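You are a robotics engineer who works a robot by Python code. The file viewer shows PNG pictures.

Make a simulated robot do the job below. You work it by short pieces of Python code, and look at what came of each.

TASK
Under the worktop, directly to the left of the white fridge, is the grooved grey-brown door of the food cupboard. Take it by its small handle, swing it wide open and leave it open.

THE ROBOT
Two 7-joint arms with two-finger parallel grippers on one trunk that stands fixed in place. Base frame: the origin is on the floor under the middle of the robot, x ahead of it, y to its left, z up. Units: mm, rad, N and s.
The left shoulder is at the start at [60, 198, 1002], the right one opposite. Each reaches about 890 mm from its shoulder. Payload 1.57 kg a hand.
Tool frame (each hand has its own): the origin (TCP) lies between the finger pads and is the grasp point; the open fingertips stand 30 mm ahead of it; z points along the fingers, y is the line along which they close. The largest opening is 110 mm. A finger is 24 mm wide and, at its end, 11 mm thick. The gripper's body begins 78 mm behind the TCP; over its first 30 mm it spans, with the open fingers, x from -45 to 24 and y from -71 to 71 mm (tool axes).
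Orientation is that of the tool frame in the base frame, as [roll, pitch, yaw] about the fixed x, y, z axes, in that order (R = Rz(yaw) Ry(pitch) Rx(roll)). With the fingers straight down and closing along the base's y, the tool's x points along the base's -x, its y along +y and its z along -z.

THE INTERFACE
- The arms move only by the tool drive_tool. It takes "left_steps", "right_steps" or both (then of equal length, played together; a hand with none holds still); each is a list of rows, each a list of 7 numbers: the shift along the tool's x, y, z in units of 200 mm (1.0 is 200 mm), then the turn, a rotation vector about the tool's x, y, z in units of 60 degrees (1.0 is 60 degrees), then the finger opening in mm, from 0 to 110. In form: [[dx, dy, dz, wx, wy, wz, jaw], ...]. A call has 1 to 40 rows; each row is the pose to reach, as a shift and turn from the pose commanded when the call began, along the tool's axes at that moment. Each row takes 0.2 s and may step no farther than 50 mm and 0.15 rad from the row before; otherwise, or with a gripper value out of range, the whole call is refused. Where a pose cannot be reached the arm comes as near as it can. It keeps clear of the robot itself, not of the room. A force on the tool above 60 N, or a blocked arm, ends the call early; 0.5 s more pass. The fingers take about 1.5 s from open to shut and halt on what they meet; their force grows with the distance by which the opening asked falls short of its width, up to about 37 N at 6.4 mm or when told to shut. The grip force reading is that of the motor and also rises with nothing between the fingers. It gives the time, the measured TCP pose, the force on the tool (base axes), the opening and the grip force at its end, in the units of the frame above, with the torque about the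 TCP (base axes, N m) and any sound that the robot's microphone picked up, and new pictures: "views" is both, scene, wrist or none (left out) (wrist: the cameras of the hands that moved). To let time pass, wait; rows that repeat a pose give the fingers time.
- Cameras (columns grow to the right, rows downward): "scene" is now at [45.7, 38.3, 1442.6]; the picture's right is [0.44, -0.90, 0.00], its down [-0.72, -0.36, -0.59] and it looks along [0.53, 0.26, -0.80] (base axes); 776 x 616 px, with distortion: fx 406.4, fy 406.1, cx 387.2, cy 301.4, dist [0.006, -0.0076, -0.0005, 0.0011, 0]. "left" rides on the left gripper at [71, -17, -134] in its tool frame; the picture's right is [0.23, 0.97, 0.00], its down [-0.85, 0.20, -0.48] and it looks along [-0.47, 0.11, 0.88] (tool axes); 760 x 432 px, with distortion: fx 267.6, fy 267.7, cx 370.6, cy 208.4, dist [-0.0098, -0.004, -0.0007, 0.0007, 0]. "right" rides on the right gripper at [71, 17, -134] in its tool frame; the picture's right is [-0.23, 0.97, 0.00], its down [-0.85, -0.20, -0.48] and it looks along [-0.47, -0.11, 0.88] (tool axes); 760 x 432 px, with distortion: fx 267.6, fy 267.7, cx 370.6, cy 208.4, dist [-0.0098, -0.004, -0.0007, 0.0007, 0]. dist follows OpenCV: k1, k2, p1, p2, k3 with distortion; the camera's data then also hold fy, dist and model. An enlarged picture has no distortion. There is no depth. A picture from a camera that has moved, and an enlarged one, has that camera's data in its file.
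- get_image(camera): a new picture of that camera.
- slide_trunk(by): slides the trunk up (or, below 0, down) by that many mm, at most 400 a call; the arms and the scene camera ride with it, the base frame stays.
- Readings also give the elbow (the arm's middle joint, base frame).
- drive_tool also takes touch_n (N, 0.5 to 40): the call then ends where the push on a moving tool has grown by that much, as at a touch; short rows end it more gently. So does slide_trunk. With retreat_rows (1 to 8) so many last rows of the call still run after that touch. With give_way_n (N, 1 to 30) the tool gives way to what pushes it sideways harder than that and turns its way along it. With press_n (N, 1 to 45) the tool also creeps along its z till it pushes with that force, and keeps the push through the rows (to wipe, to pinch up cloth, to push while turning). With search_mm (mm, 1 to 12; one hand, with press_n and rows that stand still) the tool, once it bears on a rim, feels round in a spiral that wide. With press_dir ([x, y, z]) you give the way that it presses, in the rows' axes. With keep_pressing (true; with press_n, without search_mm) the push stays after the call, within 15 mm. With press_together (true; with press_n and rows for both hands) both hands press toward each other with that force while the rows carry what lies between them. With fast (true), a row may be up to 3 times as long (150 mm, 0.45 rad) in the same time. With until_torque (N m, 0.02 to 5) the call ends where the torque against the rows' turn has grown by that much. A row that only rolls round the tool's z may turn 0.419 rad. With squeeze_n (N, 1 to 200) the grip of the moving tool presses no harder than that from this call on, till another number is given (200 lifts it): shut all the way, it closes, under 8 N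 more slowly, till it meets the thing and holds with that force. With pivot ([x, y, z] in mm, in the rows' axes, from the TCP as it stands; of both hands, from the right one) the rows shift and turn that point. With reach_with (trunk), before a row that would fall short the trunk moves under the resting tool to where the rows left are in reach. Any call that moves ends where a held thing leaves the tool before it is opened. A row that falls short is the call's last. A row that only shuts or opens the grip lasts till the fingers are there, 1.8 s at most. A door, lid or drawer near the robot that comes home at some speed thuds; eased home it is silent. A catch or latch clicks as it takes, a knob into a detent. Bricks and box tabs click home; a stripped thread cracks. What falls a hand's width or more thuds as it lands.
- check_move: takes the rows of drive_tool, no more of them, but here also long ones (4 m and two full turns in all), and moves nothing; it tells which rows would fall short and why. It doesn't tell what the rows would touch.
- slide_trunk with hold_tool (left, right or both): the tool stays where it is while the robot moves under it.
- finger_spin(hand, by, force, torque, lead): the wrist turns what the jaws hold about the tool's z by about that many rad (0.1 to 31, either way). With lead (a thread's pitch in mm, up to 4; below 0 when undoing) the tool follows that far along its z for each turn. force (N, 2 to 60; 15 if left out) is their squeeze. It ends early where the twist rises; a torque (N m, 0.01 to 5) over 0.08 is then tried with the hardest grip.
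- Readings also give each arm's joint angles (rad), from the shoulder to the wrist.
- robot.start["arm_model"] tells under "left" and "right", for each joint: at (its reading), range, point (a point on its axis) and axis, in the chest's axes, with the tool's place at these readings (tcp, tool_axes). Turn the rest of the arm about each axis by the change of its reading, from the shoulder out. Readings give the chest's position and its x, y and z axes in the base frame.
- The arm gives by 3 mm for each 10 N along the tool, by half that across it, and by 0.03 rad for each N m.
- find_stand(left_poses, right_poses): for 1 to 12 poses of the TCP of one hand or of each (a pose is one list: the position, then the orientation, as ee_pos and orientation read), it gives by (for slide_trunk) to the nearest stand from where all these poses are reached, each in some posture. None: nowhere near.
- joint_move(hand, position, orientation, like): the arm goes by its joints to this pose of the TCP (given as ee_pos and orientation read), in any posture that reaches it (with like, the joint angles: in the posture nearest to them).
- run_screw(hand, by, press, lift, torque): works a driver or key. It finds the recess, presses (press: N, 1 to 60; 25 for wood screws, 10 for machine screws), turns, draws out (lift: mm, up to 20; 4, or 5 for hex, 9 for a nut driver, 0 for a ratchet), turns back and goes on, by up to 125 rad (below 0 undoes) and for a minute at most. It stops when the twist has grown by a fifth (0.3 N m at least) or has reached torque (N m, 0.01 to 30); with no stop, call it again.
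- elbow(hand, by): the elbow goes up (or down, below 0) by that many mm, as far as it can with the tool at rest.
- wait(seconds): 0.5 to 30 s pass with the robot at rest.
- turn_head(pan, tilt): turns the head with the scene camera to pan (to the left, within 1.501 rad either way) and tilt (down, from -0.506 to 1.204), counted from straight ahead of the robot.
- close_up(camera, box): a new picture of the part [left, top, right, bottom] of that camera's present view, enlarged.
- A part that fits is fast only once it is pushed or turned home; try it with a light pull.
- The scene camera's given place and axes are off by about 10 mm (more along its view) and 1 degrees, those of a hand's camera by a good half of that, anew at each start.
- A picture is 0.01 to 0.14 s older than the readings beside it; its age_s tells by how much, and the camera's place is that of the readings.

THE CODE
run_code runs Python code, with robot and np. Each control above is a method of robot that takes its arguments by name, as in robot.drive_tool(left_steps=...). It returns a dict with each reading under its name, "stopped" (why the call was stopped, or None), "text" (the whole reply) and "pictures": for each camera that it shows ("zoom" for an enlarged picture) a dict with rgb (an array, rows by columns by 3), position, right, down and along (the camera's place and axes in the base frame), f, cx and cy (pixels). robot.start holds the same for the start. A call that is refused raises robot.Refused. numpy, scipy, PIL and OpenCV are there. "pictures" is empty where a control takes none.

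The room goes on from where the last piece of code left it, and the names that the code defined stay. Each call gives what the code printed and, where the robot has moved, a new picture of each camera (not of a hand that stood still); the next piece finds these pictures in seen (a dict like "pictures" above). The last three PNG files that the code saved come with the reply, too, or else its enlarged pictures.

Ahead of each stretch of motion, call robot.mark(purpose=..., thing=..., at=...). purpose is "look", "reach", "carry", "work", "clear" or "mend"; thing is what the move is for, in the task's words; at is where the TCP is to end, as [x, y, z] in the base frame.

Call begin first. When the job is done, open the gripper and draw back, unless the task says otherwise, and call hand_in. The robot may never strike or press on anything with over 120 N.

Request:
begin()

```text
The code runs in /workdir/runs/start0.
time: 0.0
left_ee_pos: [343.4, 406.3, 903.2]
left_orientation: [-3.141, -0.001, -3.141]
left_contact_force: [0.1, -0.4, -0.2]
left_ft_torque: [0.01, 0.02, -0.03]
left_grip_width: 109.9
left_finger_force: 0.0
left_joint angles: [0.464, -0.129, -0.01, 2.114, -0.367, 1.023, -0.304]
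left_elbow: [56.9, 304.0, 1291.6]
right_ee_pos: [458.6, 59.5, 991.2]
right_orientation: [-3.141, -0.001, -3.141]
right_contact_force: [-0.4, -0.3, -0.6]
right_ft_torque: [0.0, 0.04, 0.04]
right_grip_width: 109.9
right_finger_force: 0.0
right_joint angles: [-0.855, 0.569, -0.244, 1.461, -0.154, 1.339, 0.684]
right_elbow: [196.6, -149.6, 1275.5]
trunk travel left (down, up): [-450.0, 140.0]
chest position: [2.0, 1.3, 1002.8]
chest axes: [[1.0, -0.0002, -0.0011], [0.0002, 1.0, -0.0011], [0.0011, 0.0011, 1.0]]
head pan, tilt: [0.461, 0.932]
at 0 s; pictures: scene, right, left
```

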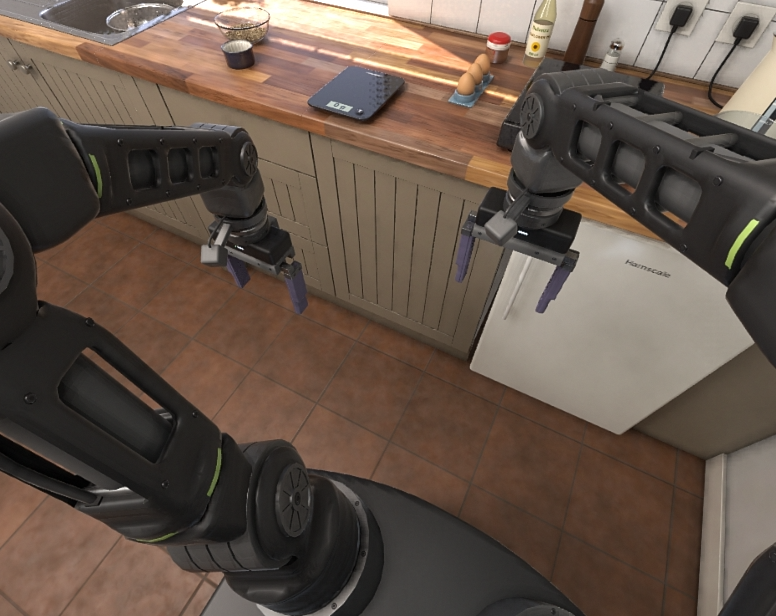

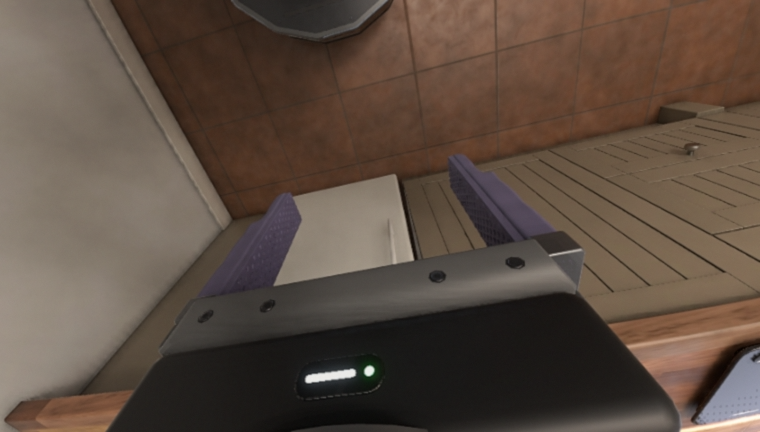

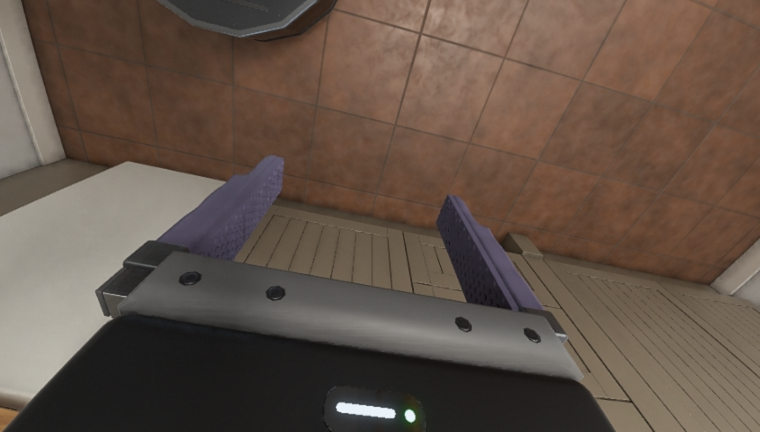

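```python
import numpy as np, json
from PIL import Image
print(robot.start.keys())
print({k:(v if k!='rgb' else v.shape) for k,v in robot.start['pictures']['scene'].items()})
print(json.dumps(robot.start['arm_model'],default=str))
r=robot.close_up(camera='scene',box=[300,110,600,390])
r=robot.close_up(camera='scene',box=[430,160,560,290])
r=robot.close_up(camera='right',box=[380,120,760,340])
```

```text
dict_keys(['stopped', 'text', 'time', 'left_ee_pos', 'left_orientation', 'left_contact_force', 'left_ft_torque', 'left_grip_width', 'left_finger_force', 'left_joint angles', 'left_elbow', 'right_ee_pos', 'right_orientation', 'right_contact_force', 'right_ft_torque', 'right_grip_width', 'right_finger_force', 'right_joint angles', 'right_elbow', 'trunk travel left (down, up)', 'chest position', 'chest axes', 'head pan, tilt', 'pictures', 'arm_model'])
{'position': array([  45.7,   38.3, 1442.6]), 'right': array([ 4.441e-01, -8.960e-01,  5.000e-04]), 'down': array([-0.7203, -0.3574, -0.5945]), 'along': array([ 0.5328,  0.2637, -0.8041]), 'f': 406.4, 'cx': 387.2, 'cy': 301.4, 'fy': 406.1, 'dist': array([ 0.006 , -0.0076, -0.0005,  0.0011,  0.    ]), 'model': 'radial', 'age_s': 0.023, 'rgb': (616, 776, 3)}
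{"left": {"at": [0.46443, -0.1295, -0.01134, 2.11359, -0.36687, 1.02294, -0.30439], "range": [[-2.25147, 2.25147], [-1.46608, 2.05949], [-2.56563, 2.56563], [0.03491, 2.56563], [-2.86234, 2.86234], [-1.41372, 1.41372], [-3.00197, 3.00197]], "point": [[59.0, 142.5, -150.1], [58.9, 197.3, 0.5], [48.1, 223.6, 88.4], [54.7, 302.0, 292.4], [154.9, 347.1, 265.5], [340.6, 405.4, 147.1], [340.7, 405.5, 77.1]], "axis": [[-0.0011, 0.3419, 0.9398], [-0.4475, 0.8402, -0.3062], [0.1166, -0.2847, -0.9515], [-0.4575, 0.835, -0.3059], [-0.8151, -0.2563, 0.5196], [-0.2995, 0.9541, 0.0007], [-0.0012, -0.0011, 1.0]], "slides": [false, false, false, false, false, false, false], "tcp": [340.9, 405.7, -95.9], "tool_axes": [[-1.0, 0.0002, -0.0012], [0.0002, 1.0, 0.0011], [0.0012, 0.0011, -1.0]]}, "right": {"at": [-0.85434, 0.56863, -0.24504, 1.46171, -0.15324, 1.33814, 0.68434], "range": [[-2.25147, 2.25147], [-1.46608, 2.05949], [-2.56563, 2.56563], [0.03491, 2.56563], [-2.86234, 2.86234], [-1.41372, 1.41372], [-3.00197, 3.00197]], "point": [[59.0, -144.4, -150.4], [58.9, -199.5, 0.1], [91.4, -191.0, 86.1], [193.4, -149.3, 274.9], [284.1, -82.5, 285.1], [455.9, 57.7, 232.9], [456.0, 57.8, 162.9]], "axis": [[0.0011, 0.3439, -0.939], [-0.7545, 0.6166, 0.225], [0.3525, 0.0916, 0.9313], [-0.5976, 0.7879, 0.1487], [0.7543, 0.6153, -0.2291], [-0.6321, 0.7749, 0.0001], [0.0011, 0.0011, -1.0]], "slides": [false, false, false, false, false, false, false], "tcp": [456.2, 58.0, -10.1], "tool_axes": [[-1.0, 0.0001, -0.0011], [0.0001, 1.0, 0.0011], [0.0011, 0.0011, -1.0]]}}
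at 0 s; pictures: 002_zoom.png, 003_zoom.png, 004_zoom.png
```

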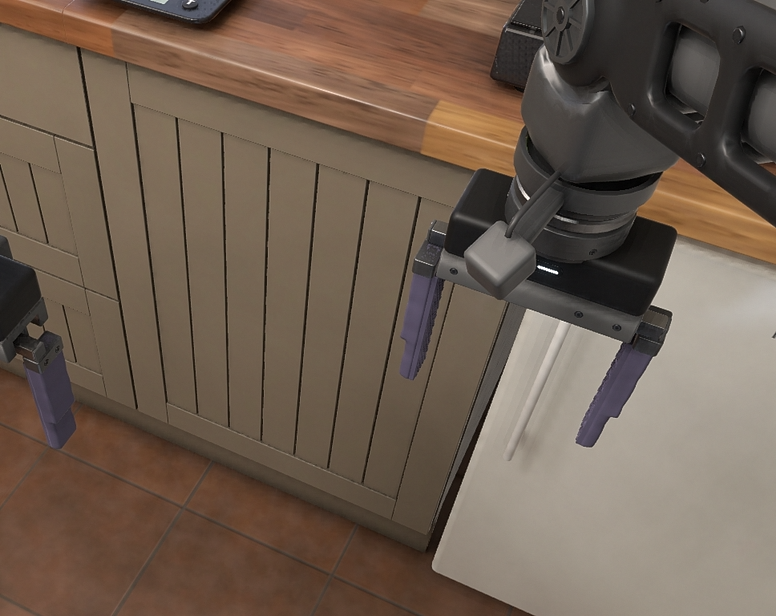

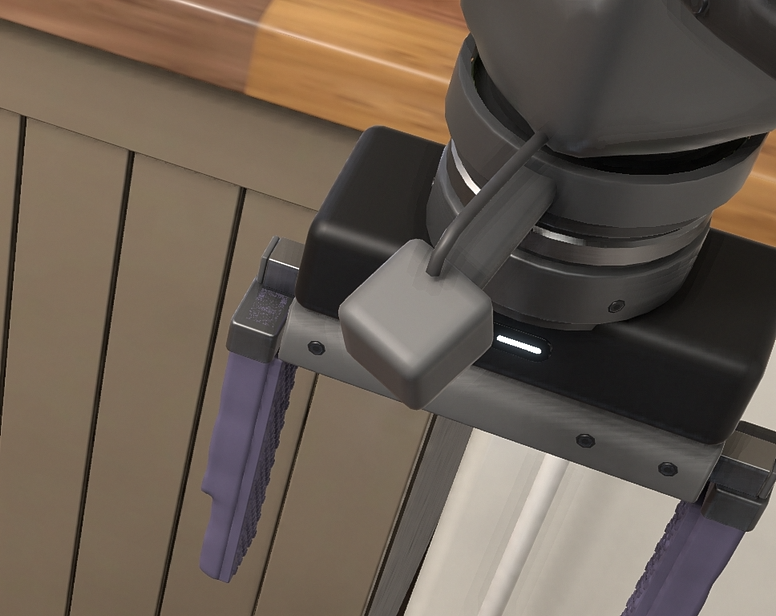

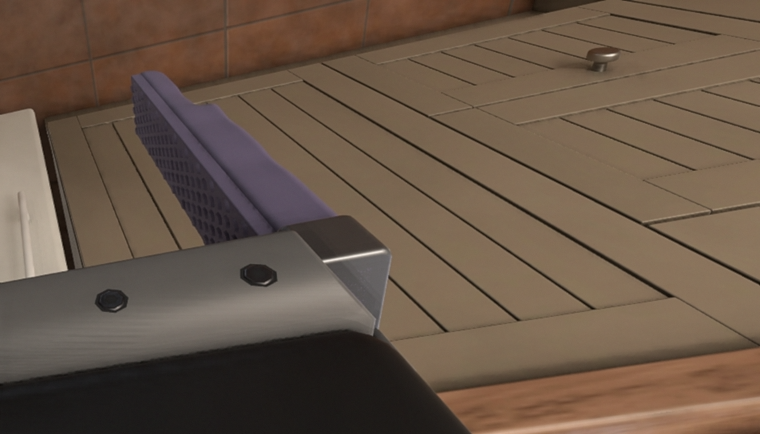

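```python
import cv2
from scipy.spatial.transform import Rotation as Rot
np.set_printoptions(precision=3,suppress=True,linewidth=150)
def ray(p,u,v):
    K=np.array([[p['f'],0,p['cx']],[0,p.get('fy',p['f']),p['cy']],[0,0,1.]])
    d=np.array(p.get('dist',np.zeros(5)),float) if p.get('dist',None) is not None else np.zeros(5)
    x,y=cv2.undistortPoints(np.array([[[u,v]]],float),K,d)[0,0]
    w=x*np.array(p['right'])+y*np.array(p['down'])+np.array(p['along'])
    return np.array(p['position'],float),w/np.linalg.norm(w)
def onpl(p,u,v,ax,val):
    o,w=ray(p,u,v); return o+w*(val-o[ax])/w[ax]
def tri(*rs):
    A=np.zeros((3,3));b=np.zeros(3)
    for o,w in rs:
        M=np.eye(3)-np.outer(w,w);A+=M;b+=M@o
    X=np.linalg.solve(A,b)
    return X,[np.linalg.norm(np.cross(X-o,w)) for o,w in rs]
def proj(p,X):
    d=np.array(X,float)-p['position']; c=np.array([d@p['right'],d@p['down'],d@p['along']])
    K=np.array([[p['f'],0,p['cx']],[0,p.get('fy',p['f']),p['cy']],[0,0,1.]])
    dist=np.array(p.get('dist',np.zeros(5)),float) if p.get('dist',None) is not None else np.zeros(5)
    return cv2.projectPoints(c.reshape(1,1,3),np.zeros(3),np.zeros(3),K,dist)[0].ravel()
P0=robot.start['pictures']
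zs=robot.close_up(camera='scene',box=[300,110,600,390])['pictures']['zoom']
zr=robot.close_up(camera='right',box=[380,120,760,340])['pictures']['zoom']
zl=robot.close_up(camera='left',box=[200,160,580,340])['pictures']['zoom']
print({k:v for k,v in zs.items() if k!='rgb'})
# inner panel's upper-left corner; lower-left; door's lower right
print('panel UL',tri(ray(zs,132,103),ray(zr,672,296)))
print('panel LL',tri(ray(zs,168,403),ray(zr,303,81)))
print('panel LR',tri(ray(zs,396,499),ray(zr,82,127)))
print('door LR',tri(ray(zs,430,536),ray(zr,48,121)))
print('door LL',tri(ray(zs,137,408),ray(zr,322,63)))
print('fridge LL',tri(ray(zs,433,570),ray(zr,33,110)))
for uv in [(704,490),(470,360),(622,434)]: print(uv,onpl(P0['scene'],*uv,2,0))
```

```text
{'position': array([  45.7,   38.3, 1442.6]), 'right': array([ 0.444, -0.896,  0.001]), 'down': array([-0.72 , -0.357, -0.595]), 'along': array([ 0.533,  0.264, -0.804]), 'f': 893.6, 'cx': 250.5, 'cy': 420.4, 'age_s': 0.023}
panel UL (array([824.41 , 587.284, 796.264]), [np.float64(10.533218746864057), np.float64(10.533218746863813)])
panel LL (array([784.498, 552.519, 278.454]), [np.float64(5.130188455364715), np.float64(5.13018845536506)])
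panel LR (array([773.983, 157.391, 291.749]), [np.float64(2.9936493820055685), np.float64(2.993649382005518)])
door LR (array([784.244,  98.121, 211.559]), [np.float64(7.4544122120976635), np.float64(7.454412212097672)])
door LL (array([782.886, 615.385, 226.46 ]), [np.float64(7.57455139263086), np.float64(7.574551392630858)])
fridge LL (array([821.542,  76.291,  47.267]), [np.float64(5.801210748922948), np.float64(5.801210748922922)])
(704, 490) [ 772.184 -762.212    0.   ]
(470, 360) [887.669  86.581   0.   ]
(622, 434) [ 846.454 -495.243    0.   ]
at 0 s; pictures: 005_zoom.png, 006_zoom.png, 007_zoom.png
```

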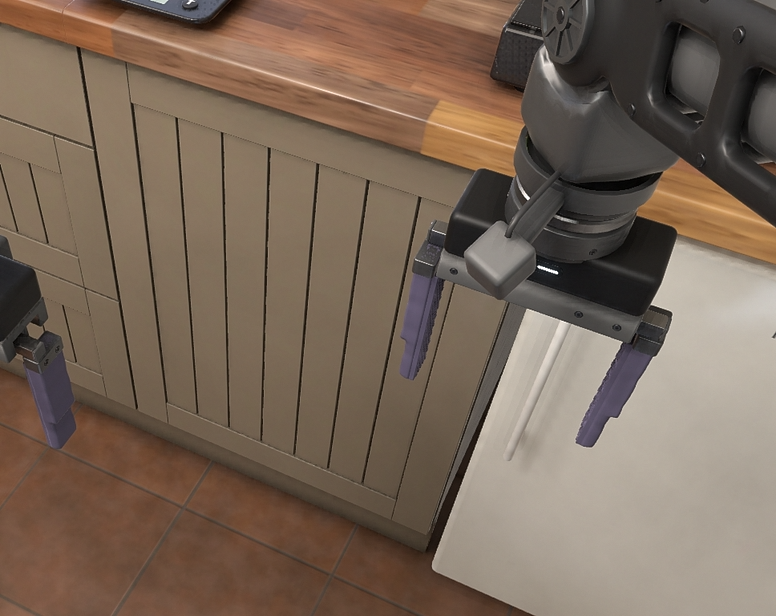

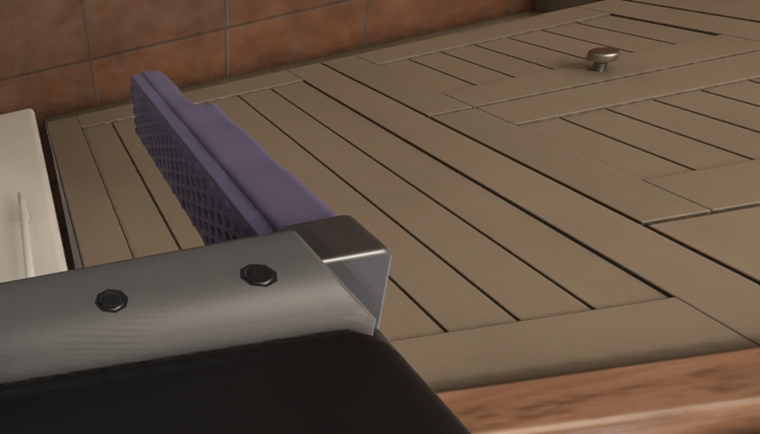

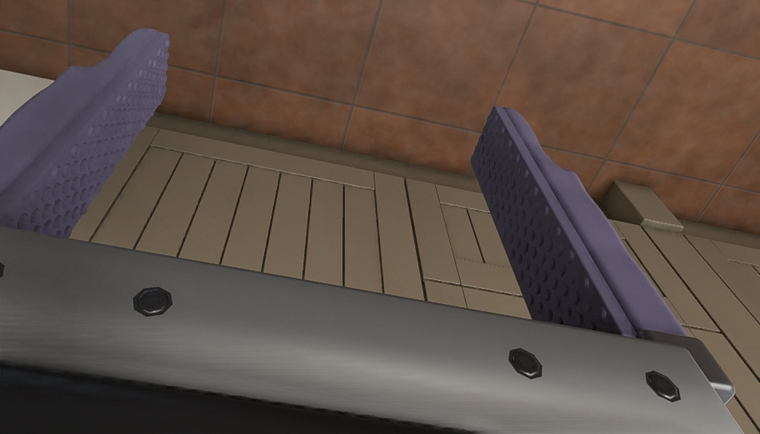

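```python
print('panel LL',tri(ray(zs,168,403),ray(zr,303,81),ray(zl,374,189)), tri(ray(zs,168,403),ray(zl,374,189)),tri(ray(zr,303,81),ray(zl,374,189)))
print('panel LR',tri(ray(zs,396,499),ray(zr,82,127),ray(zl,152,146)), tri(ray(zs,396,499),ray(zl,152,146)),tri(ray(zr,82,127),ray(zl,152,146)))
print('door LL',tri(ray(zs,137,408),ray(zr,322,63),ray(zl,406,178)))
for x in (790,820,850):
    print(x,[onpl(zs,*uv,0,x).round(0) for uv in [(79,48),(137,408),(430,536),(132,103),(168,403),(396,499),(512,305),(420,197)]])
print([onpl(zs,*uv,2,0).round(0) for uv in [(100,413),(210,459),(352,525),(425,552)]])
print([onpl(zl,*uv,2,0).round(0) for uv in [(160,113),(345,149),(470,178)]])
a=robot.close_up(camera='scene',box=[0,20,130,123])
b=robot.close_up(camera='scene',box=[130,60,390,320])
c=robot.close_up(camera='right',box=[640,110,760,178])
```

```text
panel LL (array([803.038, 572.394, 238.039]), [np.float64(9.649677225039168), np.float64(3.4576572714482348), np.float64(6.558567715094266)]) (array([807.752, 574.923, 233.619]), [np.float64(8.046362353461335), np.float64(8.046362353461218)]) (array([804.169, 575.734, 226.153]), [np.float64(1.0488044065269764), np.float64(1.0488044065269693)])
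panel LR (array([811.627, 165.249, 219.593]), [np.float64(7.690060089885934), np.float64(4.405381662945382), np.float64(3.391394482267388)]) (array([823.174, 162.669, 204.89 ]), [np.float64(4.718101347741904), np.float64(4.7181013477423015)]) (array([807.032, 167.526, 220.976]), [np.float64(0.004917336102661362), np.float64(0.004917336102450828)])
door LL (array([801.06 , 638.164, 183.397]), [np.float64(12.242555831113028), np.float64(5.579710894376082), np.float64(7.722031501958317)])
790 [array([790., 620., 889.]), array([790., 624., 225.]), array([790.,  91., 203.]), array([790., 558., 838.]), array([790., 558., 276.]), array([790., 157., 266.]), array([790.,  85., 726.]), array([790., 209., 831.])]
820 [array([820., 644., 866.]), array([820., 647., 176.]), array([820.,  93., 153.]), array([820., 579., 813.]), array([820., 579., 229.]), array([820., 162., 219.]), array([820.,  87., 698.]), array([820., 216., 806.])]
850 [array([850., 667., 844.]), array([850., 671., 126.]), array([850.,  95., 103.]), array([850., 600., 789.]), array([850., 600., 182.]), array([850., 167., 171.]), array([850.,  89., 669.]), array([850., 223., 781.])]
[array([883., 792.,   0.]), array([883., 540.,   0.]), array([870., 237.,   0.]), array([876.,  97.,   0.])]
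[array([863., 119.,   0.]), array([860., 535.,   0.]), array([869., 837.,   0.])]
at 0 s; pictures: 008_zoom.png, 009_zoom.png, 010_zoom.png
```

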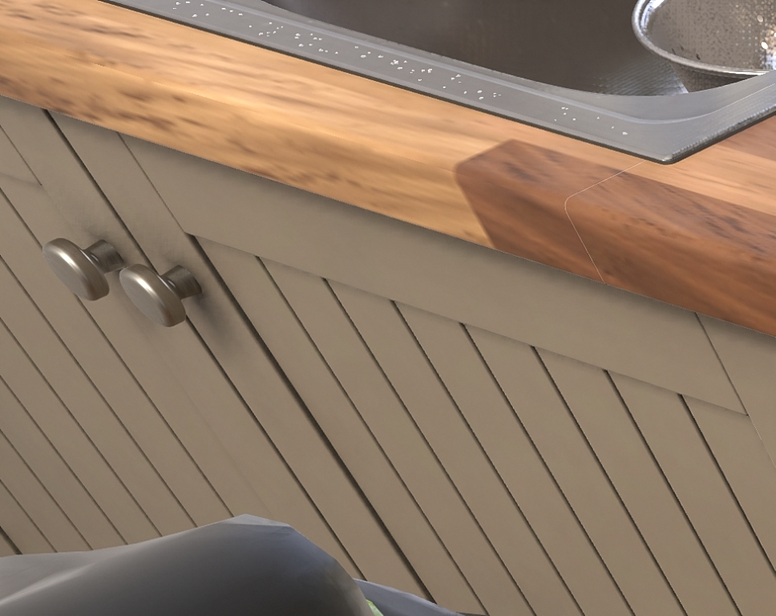

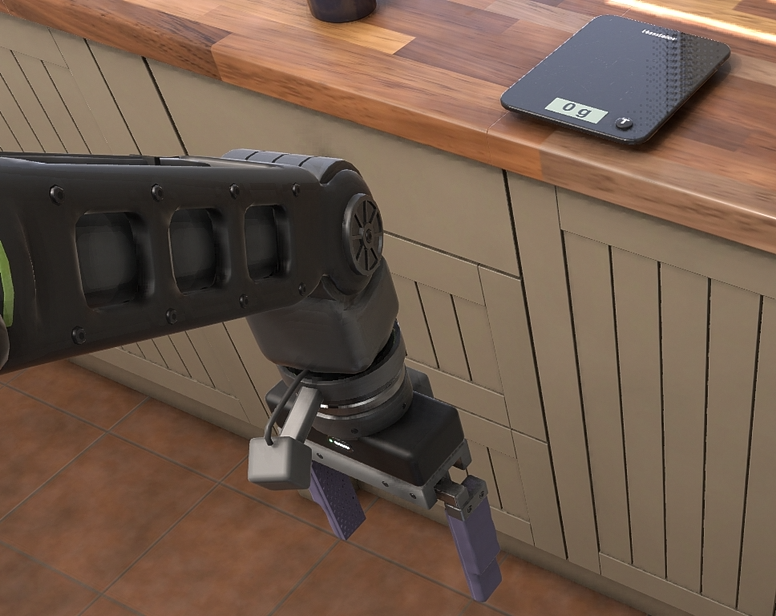

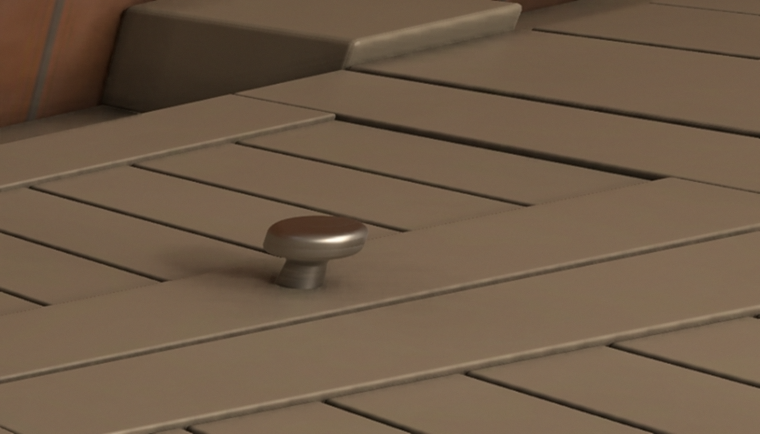

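```python
def RR(o): return Rot.from_euler('xyz',o).as_matrix()
cmd={h:(np.array(robot.start[h+'_ee_pos'],float),RR(robot.start[h+'_orientation'])) for h in('left','right')}
def rows_for(p0,R0,poses):
    out=[]
    for p,R,j in poses:
        out.append([*(R0.T@(np.array(p)-p0)/200),*(Rot.from_matrix(R0.T@R).as_rotvec()/(np.pi/3)),float(j)])
    return [[float(x) for x in r] for r in out]
def ease(n):
    t=np.arange(1,n+1)/n; return 0.5*t+0.5*(3*t*t-2*t**3)
p0,R0=cmd['right']; p1=np.array([400,-250,991.])
poses=[(p0+(p1-p0)*s,R0,110) for s in ease(9)]
rows=rows_for(p0,R0,poses)
print(robot.check_move(right_steps=rows)['text'])
robot.mark(purpose='clear',thing='food cupboard door (right hand out of its way)',at=p1.tolist())
r=robot.drive_tool(right_steps=rows,views='both'); print(r['text'])
cmd['right']=(p1,R0)
```

```text
every row is in reach
time: 2.2
left_ee_pos: [343.2, 406.0, 903.6]
left_orientation: [-3.141, -0.001, -3.141]
left_contact_force: [0.3, 0.6, -1.2]
left_ft_torque: [-0.01, -0.01, 0.02]
left_grip_width: 109.9
left_finger_force: 0.0
left_joint angles: [0.464, -0.127, -0.012, 2.11, -0.367, 1.025, -0.307]
left_elbow: [56.9, 303.5, 1296.4]
right_ee_pos: [400.3, -247.8, 989.5]
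right_orientation: [3.14, -0.002, -3.141]
right_contact_force: [0.1, 0.1, 0.2]
right_ft_torque: [-0.03, -0.02, 0.05]
right_grip_width: 109.9
right_finger_force: 0.1
right_joint angles: [-0.574, -0.087, -0.454, 1.981, -0.398, 1.307, 0.239]
right_elbow: [71.7, -314.8, 1289.6]
right joints allow a turn about the tool's z of: [2.793, -3.316]
trunk travel left (down, up): [-450.0, 140.0]
chest position: [0.9, 0.8, 1002.3]
chest axes: [[1.0, 0.0, -0.0008], [0.0, 1.0, -0.0002], [0.0008, 0.0002, 1.0]]
head pan, tilt: [0.461, 0.932]
at 2 s; pictures: scene, right
```

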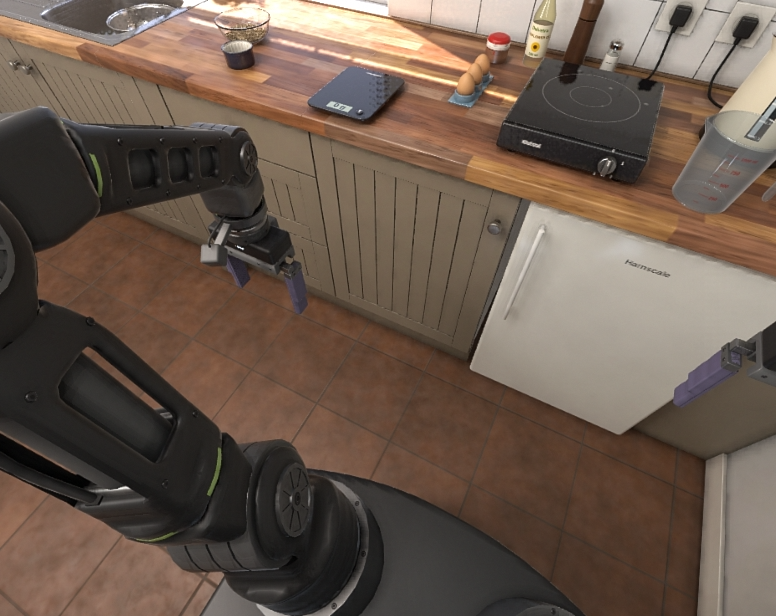

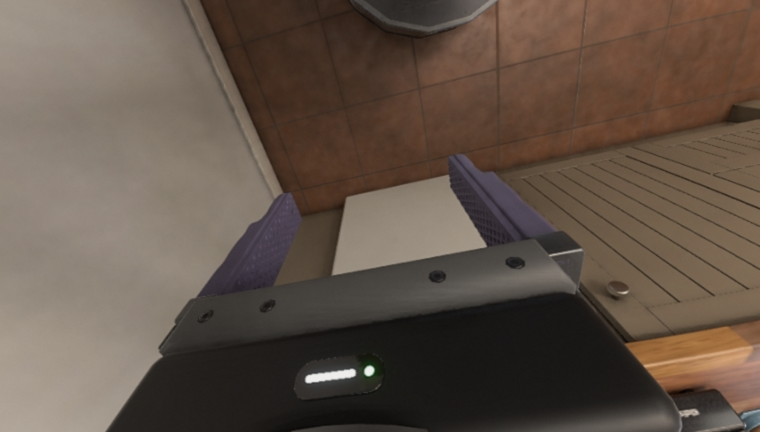

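```python
P1=dict(seen)
zs1=robot.close_up(camera='scene',box=[440,170,570,273])['pictures']['zoom']
zr1=robot.close_up(camera='right',box=[570,260,720,345])['pictures']['zoom']
zr2=robot.close_up(camera='right',box=[460,110,760,350])['pictures']['zoom']
```

```text
at 2 s; pictures: 014_zoom.png, 015_zoom.png, 016_zoom.png
```

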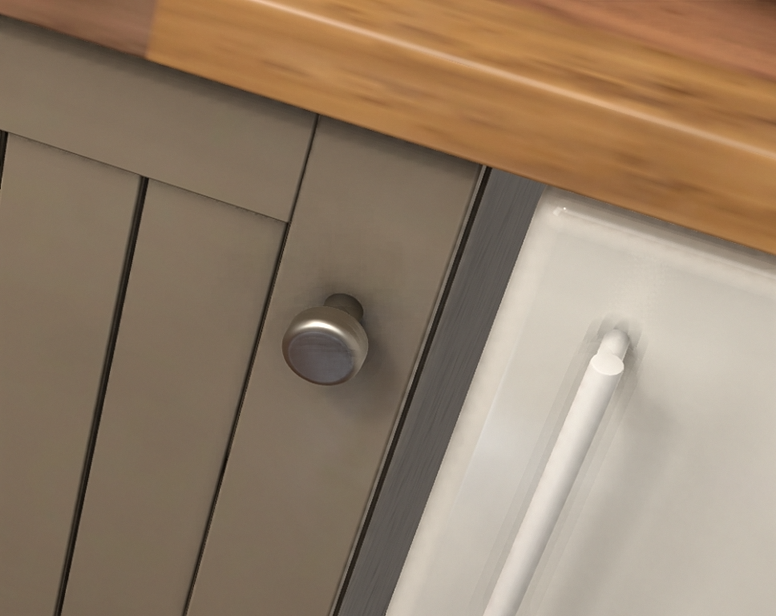

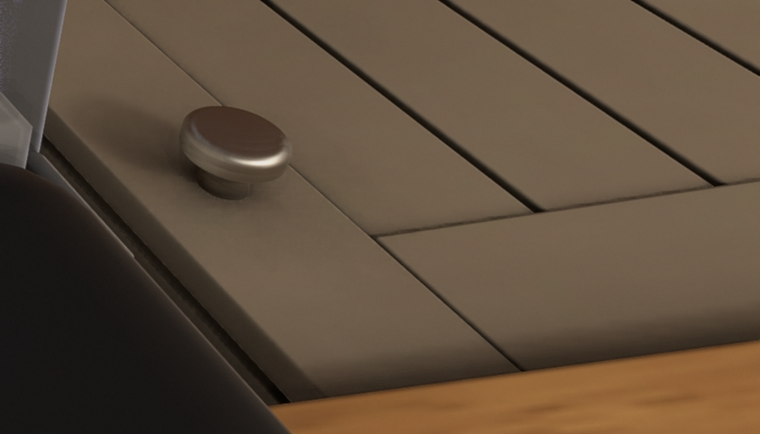

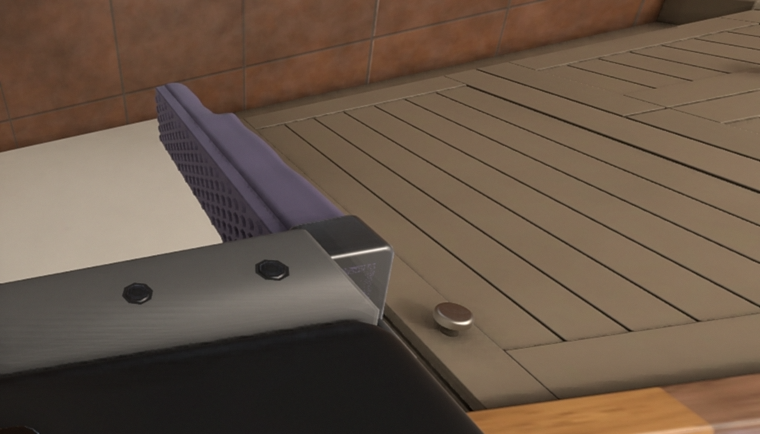

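```python
K,e=tri(ray(zs1,325,346),ray(zr1,236,144)); print('knob head',K,e)
print('stem base',tri(ray(zs1,344,310),ray(zr1,225,184)))
print('panel UR',tri(ray(zs1,288,222),ray(zr1,374,237)))
print('groove1 top',tri(ray(zs1,145,177),ray(zr1,538,211)))
print('groove2 top',tri(ray(zs1,4,132),ray(zr1,716,185)))
print('LL', tri(ray(zr,303,81),ray(zr2,467,85),ray(zl,374,189)), tri(ray(zr,303,81),ray(zr2,467,85)))
print('LR', tri(ray(zr,82,127),ray(zr2,259,129),ray(zl,152,146)), tri(ray(zr,82,127),ray(zr2,259,129)))
print('door LL', tri(ray(zr,322,63),ray(zr2,477,69),ray(zl,406,178)))
print('dia',87/zs1['f']*((K-zs1['position'])@zs1['along']))
am=robot.start['arm_model']['left']
q_at=np.array(am['at']);AX=np.array(am['axis']);AX/=np.linalg.norm(AX,axis=1)[:,None];PT=np.array(am['point']);LIM=np.array(am['range'])
T0=np.array(am['tcp']);RT0=Rot.from_matrix(np.array(am['tool_axes']).T).as_matrix()
CH=np.array([1.5,1,1000.])
def rodr(a,t):
    Kx=np.array([[0,-a[2],a[1]],[a[2],0,-a[0]],[-a[1],a[0],0]]);return np.eye(3)+np.sin(t)*Kx+(1-np.cos(t))*Kx@Kx
def fk(q,dz=0):
    R=np.eye(3);t=CH+[0,0,dz];pts=[];axs=[]
    for i in range(7):
        pts.append(R@PT[i]+t);axs.append(R@AX[i])
        Ri=rodr(AX[i],q[i]-q_at[i]);t=t+R@(PT[i]-Ri@PT[i]);R=R@Ri
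    return R@T0+t,R@RT0,np.array(pts),np.array(axs)
print(fk(np.array(r['left_joint angles']))[:3])
# base outline
for z in (150,250,350): print(z,[onpl(P1['scene'],*uv,2,z).round(0) for uv in [(310,470),(400,493),(480,535),(550,590)]],[onpl(P0['left'],*uv,2,z).round(0) for uv in [(185,20),(235,37),(285,37),(325,20)]])
```

```text
knob head [781.698 126.179 777.014] [np.float64(6.227184100645449), np.float64(6.2271841006454824)]
stem base (array([802.975, 125.649, 778.034]), [np.float64(6.671816889716779), np.float64(6.671816889716872)])
panel UR (array([808.133, 156.643, 806.153]), [np.float64(7.344178007018384), np.float64(7.344178007018285)])
groove1 top (array([812.826, 216.788, 802.441]), [np.float64(7.5964707542694185), np.float64(7.5964707542695)])
groove2 top (array([815.157, 278.055, 801.067]), [np.float64(7.7887209472122905), np.float64(7.788720947212246)])
LL (array([802.491, 575.224, 227.184]), [np.float64(2.028457779398238), np.float64(1.9176502049846662), np.float64(0.29002021575111153)]) (array([804.04 , 577.55 , 224.167]), [np.float64(1.9221027811930878), np.float64(1.922102781193039)])
LR (array([803.837, 168.431, 227.026]), [np.float64(1.561681155999385), np.float64(1.0044704724968234), np.float64(0.8947435494873716)]) (array([800.477, 166.197, 234.479]), [np.float64(0.25001482700000993), np.float64(0.2500148269998873)])
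door LL (array([802.548, 643.52 , 165.381]), [np.float64(1.5613337514796302), np.float64(2.021582505298945), np.float64(0.4670693023820026)])
dia 34.07037093098783
(array([342.871, 407.26 , 904.274]), array([[-1.   ,  0.002,  0.   ],
       [ 0.002,  1.   ,  0.001],
       [-0.   ,  0.001, -1.   ]]), array([[  60.5  ,  143.5  ,  849.9  ],
       [  60.4  ,  198.3  , 1000.5  ],
       [  49.803,  224.711, 1088.391],
       [  56.882,  303.351, 1292.283],
       [ 157.08 ,  348.518, 1265.489],
       [ 342.848,  406.975, 1147.274],
       [ 342.868,  407.07 , 1077.274]]))
150 [array([229., 390., 150.]), array([292., 118., 150.]), array([ 294., -126.,  150.]), array([ 255., -329.,  150.])] [array([ 283., -136.,  150.]), array([294.,   0., 150.]), array([263., 139., 150.]), array([199., 243., 150.])]
250 [array([215., 362., 250.]), array([273., 112., 250.]), array([ 274., -114.,  250.]), array([ 239., -300.,  250.])] [array([282., -77., 250.]), array([292.,  44., 250.]), array([264., 167., 250.]), array([207., 260., 250.])]
350 [array([201., 335., 350.]), array([254., 106., 350.]), array([ 255., -101.,  350.]), array([ 222., -272.,  350.])] [array([281., -18., 350.]), array([289.,  88., 350.]), array([265., 195., 350.]), array([215., 276., 350.])]
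at 2 s; pictures: none, as the robot has not moved
```

```python
from scipy.optimize import minimize
K=np.array([781,127,778.]);H=np.array([808,640,778.])
def Rz(a): return rodr(np.array([0,0,1.]),a)
D=np.deg2rad
def gpose(th,al,be,K=None,H=None,off=15):
    K=globals()['K'] if K is None else K; H=globals()['H'] if H is None else H
    Q=Rz(-D(th));n=Q[:,0];t=Q[:,1];u=np.array([0,0,1.])
    tp=np.cos(D(al))*t-np.sin(D(al))*u; z=np.cos(D(be))*n+np.sin(D(be))*tp; y=np.sin(D(al))*t+np.cos(D(al))*u
    k=H+Q@(K-H)
    return k-off*z,np.column_stack([np.cross(y,z),y,z])
def ik(p,R,q0,dz=0,it=60):
    q=q0.copy();mid=LIM.mean(1);half=(LIM[:,1]-LIM[:,0])/2
    for k in range(it):
        P,Rr,pts,axs=fk(q,dz)
        e=np.r_[(p-P)/300,Rot.from_matrix(R@Rr.T).as_rotvec()]
        J=np.vstack([np.cross(axs,P-pts).T/300,axs.T])
        Jp=J.T@np.linalg.inv(J@J.T+1e-3*np.eye(6))
        s=(q-mid)/half
        g=-0.15*s**5*(k<it-12)
        dq=Jp@e+(np.eye(7)-Jp@J)@g
        dq*=min(1,0.3/max(np.abs(dq).max(),1e-9))
        q=np.clip(q+dq,LIM[:,0],LIM[:,1])
    P,Rr,pts,axs=fk(q,dz)
    return q,np.linalg.norm(p-P)+300*np.linalg.norm(Rot.from_matrix(R@Rr.T).as_rotvec()),np.minimum(q-LIM[:,0],LIM[:,1]-q).min(),pts
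qL=np.array(r['left_joint angles'])
for dz in (0,120):
  for al in (0,20,40,60,90):
    s=''
    for be in (0,20,40,60):
        q,e,m,_=ik(*gpose(0,al,be),qL,dz); s+=f' b{be}:'+(f'{m:.2f}' if e<2 else ' -- ')
    s+='  | end'
    for be in (50,60,70,80,90):
        q,e,m,_=ik(*gpose(92,al,be),qL,dz); s+=f' b{be}:'+(f'{m:.2f}' if e<2 else ' -- ')
    print(dz,al,s)
```

```text
0 0  b0:0.22 b20:0.48 b40:0.30 b60: --   | end b50: --  b60: --  b70: --  b80: --  b90:0.26
0 20  b0:0.18 b20:0.52 b40:0.43 b60: --   | end b50: --  b60: --  b70: --  b80: --  b90: -- 
0 40  b0:0.11 b20:0.46 b40:0.57 b60:0.21  | end b50: --  b60: --  b70: --  b80:0.17 b90:0.19
0 60  b0:0.02 b20:0.25 b40:0.76 b60:0.44  | end b50: --  b60: --  b70:0.10 b80:0.11 b90:0.13
0 90  b0:0.29 b20:0.72 b40:0.90 b60:0.76  | end b50: --  b60: --  b70: --  b80:0.15 b90:0.41
120 0  b0:0.15 b20:0.17 b40: --  b60: --   | end b50: --  b60: --  b70: --  b80: --  b90:0.01
120 20  b0:0.18 b20:0.29 b40:0.18 b60: --   | end b50: --  b60: --  b70: --  b80: --  b90:0.19
120 40  b0:0.22 b20:0.42 b40:0.45 b60: --   | end b50: --  b60: --  b70: --  b80: --  b90: -- 
120 60  b0:0.17 b20:0.25 b40:0.63 b60:0.46  | end b50: --  b60: --  b70:0.09 b80:0.21 b90:0.18
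120 90  b0:0.23 b20:0.56 b40:0.61 b60:0.74  | end b50: --  b60: --  b70: --  b80:0.31 b90:0.58
at 2 s; pictures: none, as the robot has not moved
```

```python
def smooth(t): t=np.clip(t,0,1); return 3*t*t-2*t**3
def interp(a,b,s):
    return a[0]+(b[0]-a[0])*s, a[1]@Rot.from_rotvec(Rot.from_matrix(a[1].T@b[1]).as_rotvec()*s).as_matrix()
def cand(al,b0,b1,thE=92):
    g=gpose(0,al,b0); pre=(g[0]-70*g[1][:,2],g[1])
    ps=[(*interp(cmd['left'],pre,s),70) for s in np.linspace(0,1,11)[1:]]+[(*g,70)]
    for th in np.linspace(0,thE,25)[1:]:
        ps.append((*gpose(th,al,b0+(b1-b0)*th/thE),0))
    return ps
for al,b0,b1 in [(0,20,90),(20,25,85),(30,30,80),(30,30,90),(40,35,80),(40,35,90),(50,40,75),(60,45,75)]:
    t=robot.check_move(left_steps=rows_for(*cmd['left'],cand(al,b0,b1)))['text']
    print(al,b0,b1,t,'\n')
rng=np.random.default_rng(0)
def best(p,R,dz=0,n=10):
    out=[]
    for i in range(n):
        q,e,m,pts=ik(p,R,rng.uniform(LIM[:,0],LIM[:,1])*0.7,dz,it=70)
        if e<2: out.append((m,q,pts[3]))
    return max(out,key=lambda x:x[0]) if out else None
for al in (0,20,40):
    for be in (80,90,100):
        print(al,be,best(*gpose(92,al,be)))
```

```text
0 20 90 left hand would fall short: row 21, 22, 23, 24, 25, 26, 27, 28, 29, 30, 31, 32, 33, 34, 35 (row 21: the arm would meet the robot's body; short by 10.0 mm and 0.0 rad; another posture of the arm reaches the last pose; with reach_with the robot looks for a place from which the rows are in reach) 

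20 25 85 left hand would fall short: row 20, 21, 22, 23, 24, 25, 26, 27, 28, 29, 30, 31, 32, 33, 34, 35 (row 20: joint 4 at its end (1 is at the shoulder); short by 11.0 mm and 0.017 rad; another posture of the arm reaches the last pose; with reach_with the robot looks for a place from which the rows are in reach) 

30 30 80 left hand would fall short: row 20, 21, 22, 23, 24, 25, 26, 27, 28, 29, 30, 31, 32, 33, 34, 35 (row 20: joint 4, 5 at its end (1 is at the shoulder); short by 24.0 mm and 0.035 rad; another posture of the arm reaches the last pose; with reach_with the robot looks for a place from which the rows are in reach) 

30 30 90 left hand would fall short: row 20, 21, 22, 23, 24, 25, 26, 27, 28, 29, 30, 31, 32, 33, 34, 35 (row 20: joint 4 at its end (1 is at the shoulder); short by 20.0 mm and 0.017 rad; another posture of the arm reaches the last pose; with reach_with the robot looks for a place from which the rows are in reach) 

40 35 80 left hand would fall short: row 20, 21, 22, 23, 24, 25, 26, 27, 28, 29, 30, 31, 32, 33, 34, 35 (row 20: joint 4 at its end (1 is at the shoulder); short by 26.0 mm and 0.035 rad; another posture of the arm reaches the last pose; with reach_with the robot looks for a place from which the rows are in reach) 

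40 35 90 left hand would fall short: row 20, 21, 22, 23, 24, 25, 26, 27, 28, 29, 30, 31, 32, 33, 34, 35 (row 20: joint 4 at its end (1 is at the shoulder); short by 20.0 mm and 0.017 rad; another posture of the arm reaches the last pose; with reach_with the robot looks for a place from which the rows are in reach) 

50 40 75 left hand would fall short: row 20, 21, 22, 23, 24, 25, 26, 27, 28, 29, 30, 31, 32, 33, 34, 35 (row 20: joint 4 at its end (1 is at the shoulder); short by 19.0 mm and 0.035 rad; another posture of the arm reaches the last pose; with reach_with the robot looks for a place from which the rows are in reach) 

60 45 75 left hand would fall short: row 21, 22, 23, 24, 25, 26, 27, 28, 29 (row 21: joint 4, 5 at its end (1 is at the shoulder); short by 25.0 mm and 0.035 rad; another posture of the arm reaches the last pose; with reach_with the robot looks for a place from which the rows are in reach) 

0 80 None
0 90 (np.float64(0.25937482582901383), array([-0.969, -1.182, -2.202,  1.371, -2.355, -1.154, -0.869]), array([ -81.476,  474.023, 1003.422]))
0 100 (np.float64(0.31154328118083163), array([-0.871, -1.155, -2.171,  1.586, -2.163, -0.982, -1.067]), array([-103.609,  460.939, 1017.428]))
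20 80 (np.float64(0.26208130001011853), array([-1.073, -0.969, -2.285,  1.296, -2.589, -1.152, -0.557]), array([ -43.522,  484.097, 1061.158]))
20 90 (np.float64(0.3373117082387136), array([-0.949, -0.903, -2.228,  1.536, -2.426, -0.924, -0.719]), array([ -65.384,  468.295, 1086.788]))
20 100 (np.float64(0.48985243775877985), array([-0.794, -0.932, -2.076,  1.741,  0.84 ,  0.673,  2.248]), array([ -97.93 ,  449.729, 1089.293]))
40 80 (np.float64(0.17719862294720334), array([-0.908, -1.278, -1.541,  1.374, -0.637,  1.092, -2.825]), array([-92.496, 468.072, 997.864]))
40 90 (np.float64(0.423866642941116), array([1.546, 0.494, 0.071, 1.61 , 1.047, 0.99 , 2.433]), array([  67.063,  452.133, 1178.632]))
40 100 (np.float64(0.5729642064656744), array([ 1.49 ,  0.402,  0.011,  1.811, -1.823, -0.841, -0.943]), array([  72.845,  434.346, 1201.324]))
at 2 s; pictures: scene
```

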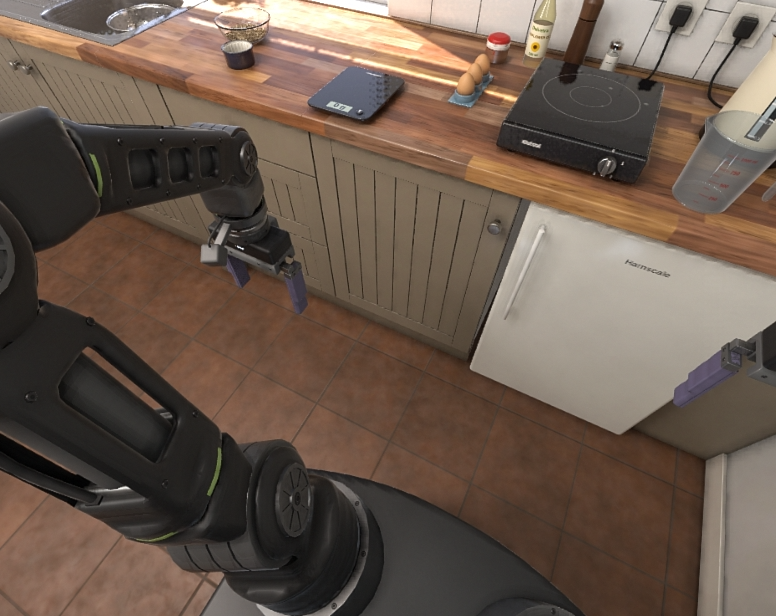

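```python
import time
def beta(th,b0,b1,t0,t1): return b0+(b1-b0)*np.clip((th-t0)/(t1-t0),0,1)
def cand(al,b0,b1,t0,t1,thE=93,dz=0):
    g=gpose(0,al,b0); pre=(g[0]-70*g[1][:,2],g[1])
    ps=[(*interp(cmd['left'],pre,s),70) for s in np.linspace(0,1,9)[1:]]+[(*g,70)]
    for th in np.linspace(0,thE,30)[1:]:
        ps.append((*gpose(th,al,beta(th,b0,b1,t0,t1)),0))
    return [(p-[0,0,dz],R,j) for p,R,j in ps]
t00=time.time()
for dz in (0,120):
  for al,b0,b1,t0,t1 in [(0,10,92,35,90),(20,15,92,35,90),(30,20,92,35,90),(40,20,92,35,90),(40,35,92,45,90),(45,30,90,45,90),(50,30,85,45,90),(60,35,75,45,90)]:
    t=robot.check_move(left_steps=rows_for(*cmd['left'],cand(al,b0,b1,t0,t1,dz=dz)))['text']
    print(dz,al,b0,b1,t0,t1,t[:260],'\n')
print(time.time()-t00)
```

```text
0 0 10 92 35 90 left hand would fall short: row 16, 17, 18, 19, 20, 21, 22, 23, 24, 25, 26, 27, 28, 29, 30, 31, 32, 33, 34, 35, 36, 37, 38 (row 16: joint 2, 6 at its end (1 is at the shoulder); short by 19.0 mm and 0.035 rad; another posture of the arm reaches the last pose;  

0 20 15 92 35 90 left hand would fall short: row 17, 18, 19, 20, 21, 22, 23, 24, 25, 26, 27, 28, 29, 30, 31, 32, 33, 34, 35, 36, 37, 38 (row 17: joint 6, 7 at its end (1 is at the shoulder); short by 31.0 mm and 0.07 rad; another posture of the arm reaches the last pose; with  

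0 30 20 92 35 90 left hand would fall short: row 17, 18, 19, 20, 21, 22, 23, 24, 25, 26, 27, 28, 29, 30, 31, 32, 33, 34, 35, 36, 37, 38 (row 17: joint 5, 6, 7 at its end (1 is at the shoulder); short by 21.0 mm and 0.052 rad; another posture of the arm reaches the last pose; w 

0 40 20 92 35 90 left hand would fall short: row 15, 16, 17, 18, 19, 20, 21, 22, 23, 24, 25, 26, 27, 28, 29, 30, 31, 32, 33, 34, 35, 36, 37, 38 (row 15: joint 5, 7 at its end (1 is at the shoulder); short by 10.0 mm and 0.035 rad; another posture of the arm reaches the last po 

0 40 35 92 45 90 left hand would fall short: row 17, 18, 19, 20, 21, 22, 23, 24, 25, 26, 27, 28, 29, 30, 31, 32, 33, 34, 35, 36, 37, 38 (row 17: joint 5 at its end (1 is at the shoulder); short by 30.0 mm and 0.052 rad; another posture of the arm reaches the last pose; with re 

0 45 30 90 45 90 left hand would fall short: row 15, 16, 17, 18, 19, 20, 21, 22, 23, 24, 25, 26, 27, 28, 29, 30, 31, 32, 33, 34, 35, 36, 37, 38 (row 15: joint 5 at its end (1 is at the shoulder); short by 17.0 mm and 0.035 rad; another posture of the arm reaches the last pose; 

0 50 30 85 45 90 left hand would fall short: row 15, 16, 17, 18, 19, 20, 21, 22, 23, 24, 25, 26, 27, 28, 29, 30, 31, 32, 33, 34, 35, 36, 37, 38 (row 15: joint 5 at its end (1 is at the shoulder); short by 27.0 mm and 0.052 rad; another posture of the arm reaches the last pose; 

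0 60 35 75 45 90 left hand would fall short: row 16, 17, 18, 19 (row 16: joint 5 at its end (1 is at the shoulder); short by 19.0 mm and 0.035 rad; another posture of the arm reaches the last pose; with reach_with the robot looks for a place from which the rows are in reach) 

120 0 10 92 35 90 left hand would fall short: row 15, 16, 17, 18, 19, 20, 21, 22, 23, 24, 25, 26, 27, 28, 29, 30, 31, 32, 33, 34, 35, 36, 37, 38 (row 15: joint 2, 6 at its end (1 is at the shoulder); short by 17.0 mm and 0.035 rad; another posture of the arm reaches the last po 

120 20 15 92 35 90 left hand would fall short: row 16, 17, 18, 19, 20, 21, 22, 23, 24, 25, 26, 27, 28, 29, 30, 31, 32, 33, 34, 35, 36, 37, 38 (row 16: joint 2, 6 at its end (1 is at the shoulder); short by 11.0 mm and 0.017 rad; another posture of the arm reaches the last pose;  

120 30 20 92 35 90 left hand would fall short: row 17, 18, 19, 20, 21, 22, 23, 24, 25, 26, 27, 28, 29, 30, 31, 32, 33, 34, 35, 36, 37, 38 (row 17: joint 2, 6, 7 at its end (1 is at the shoulder); short by 16.0 mm and 0.035 rad; another posture of the arm reaches the last pose; w 

120 40 20 92 35 90 left hand would fall short: row 16, 17, 18, 19, 20, 21, 22, 23, 24, 25, 26, 27, 28, 29, 30, 31, 32, 33, 34, 35, 36, 37, 38 (row 16: joint 6, 7 at its end (1 is at the shoulder); short by 5.0 mm and 0.017 rad; another posture of the arm reaches the last pose; w 

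120 40 35 92 45 90 left hand would fall short: row 19, 20, 21, 22, 23, 24, 25, 26, 27, 28, 29, 30, 31, 32, 33, 34, 35, 36, 37, 38 (row 19: joint 5, 6, 7 at its end (1 is at the shoulder); short by 19.0 mm and 0.035 rad; another posture of the arm reaches the last pose; with reac 

120 45 30 90 45 90 left hand would fall short: row 18, 19, 20, 21, 22, 23, 24, 25, 26, 27, 28, 29, 30, 31, 32, 33, 34, 35, 36, 37, 38 (row 18: joint 5, 7 at its end (1 is at the shoulder); short by 28.0 mm and 0.052 rad; another posture of the arm reaches the last pose; with rea 

120 50 30 85 45 90 left hand would fall short: row 16, 17, 18, 19, 20, 21, 22, 23, 24, 25, 26, 27, 28, 29, 30, 31, 32, 33, 34, 35, 36, 37, 38 (row 16: joint 5, 7 at its end (1 is at the shoulder); short by 10.0 mm and 0.035 rad; another posture of the arm reaches the last pose;  

120 60 35 75 45 90 left hand would fall short: row 14, 15, 16, 17, 18, 19, 20, 21, 22, 23, 24, 25, 26, 27, 28, 29, 30, 31, 32, 33, 34, 35, 36, 37, 38 (row 14: joint 5 at its end (1 is at the shoulder); short by 14.0 mm and 0.017 rad; another posture of the arm reaches the last p 

4.235896110534668
at 2 s; pictures: scene
```

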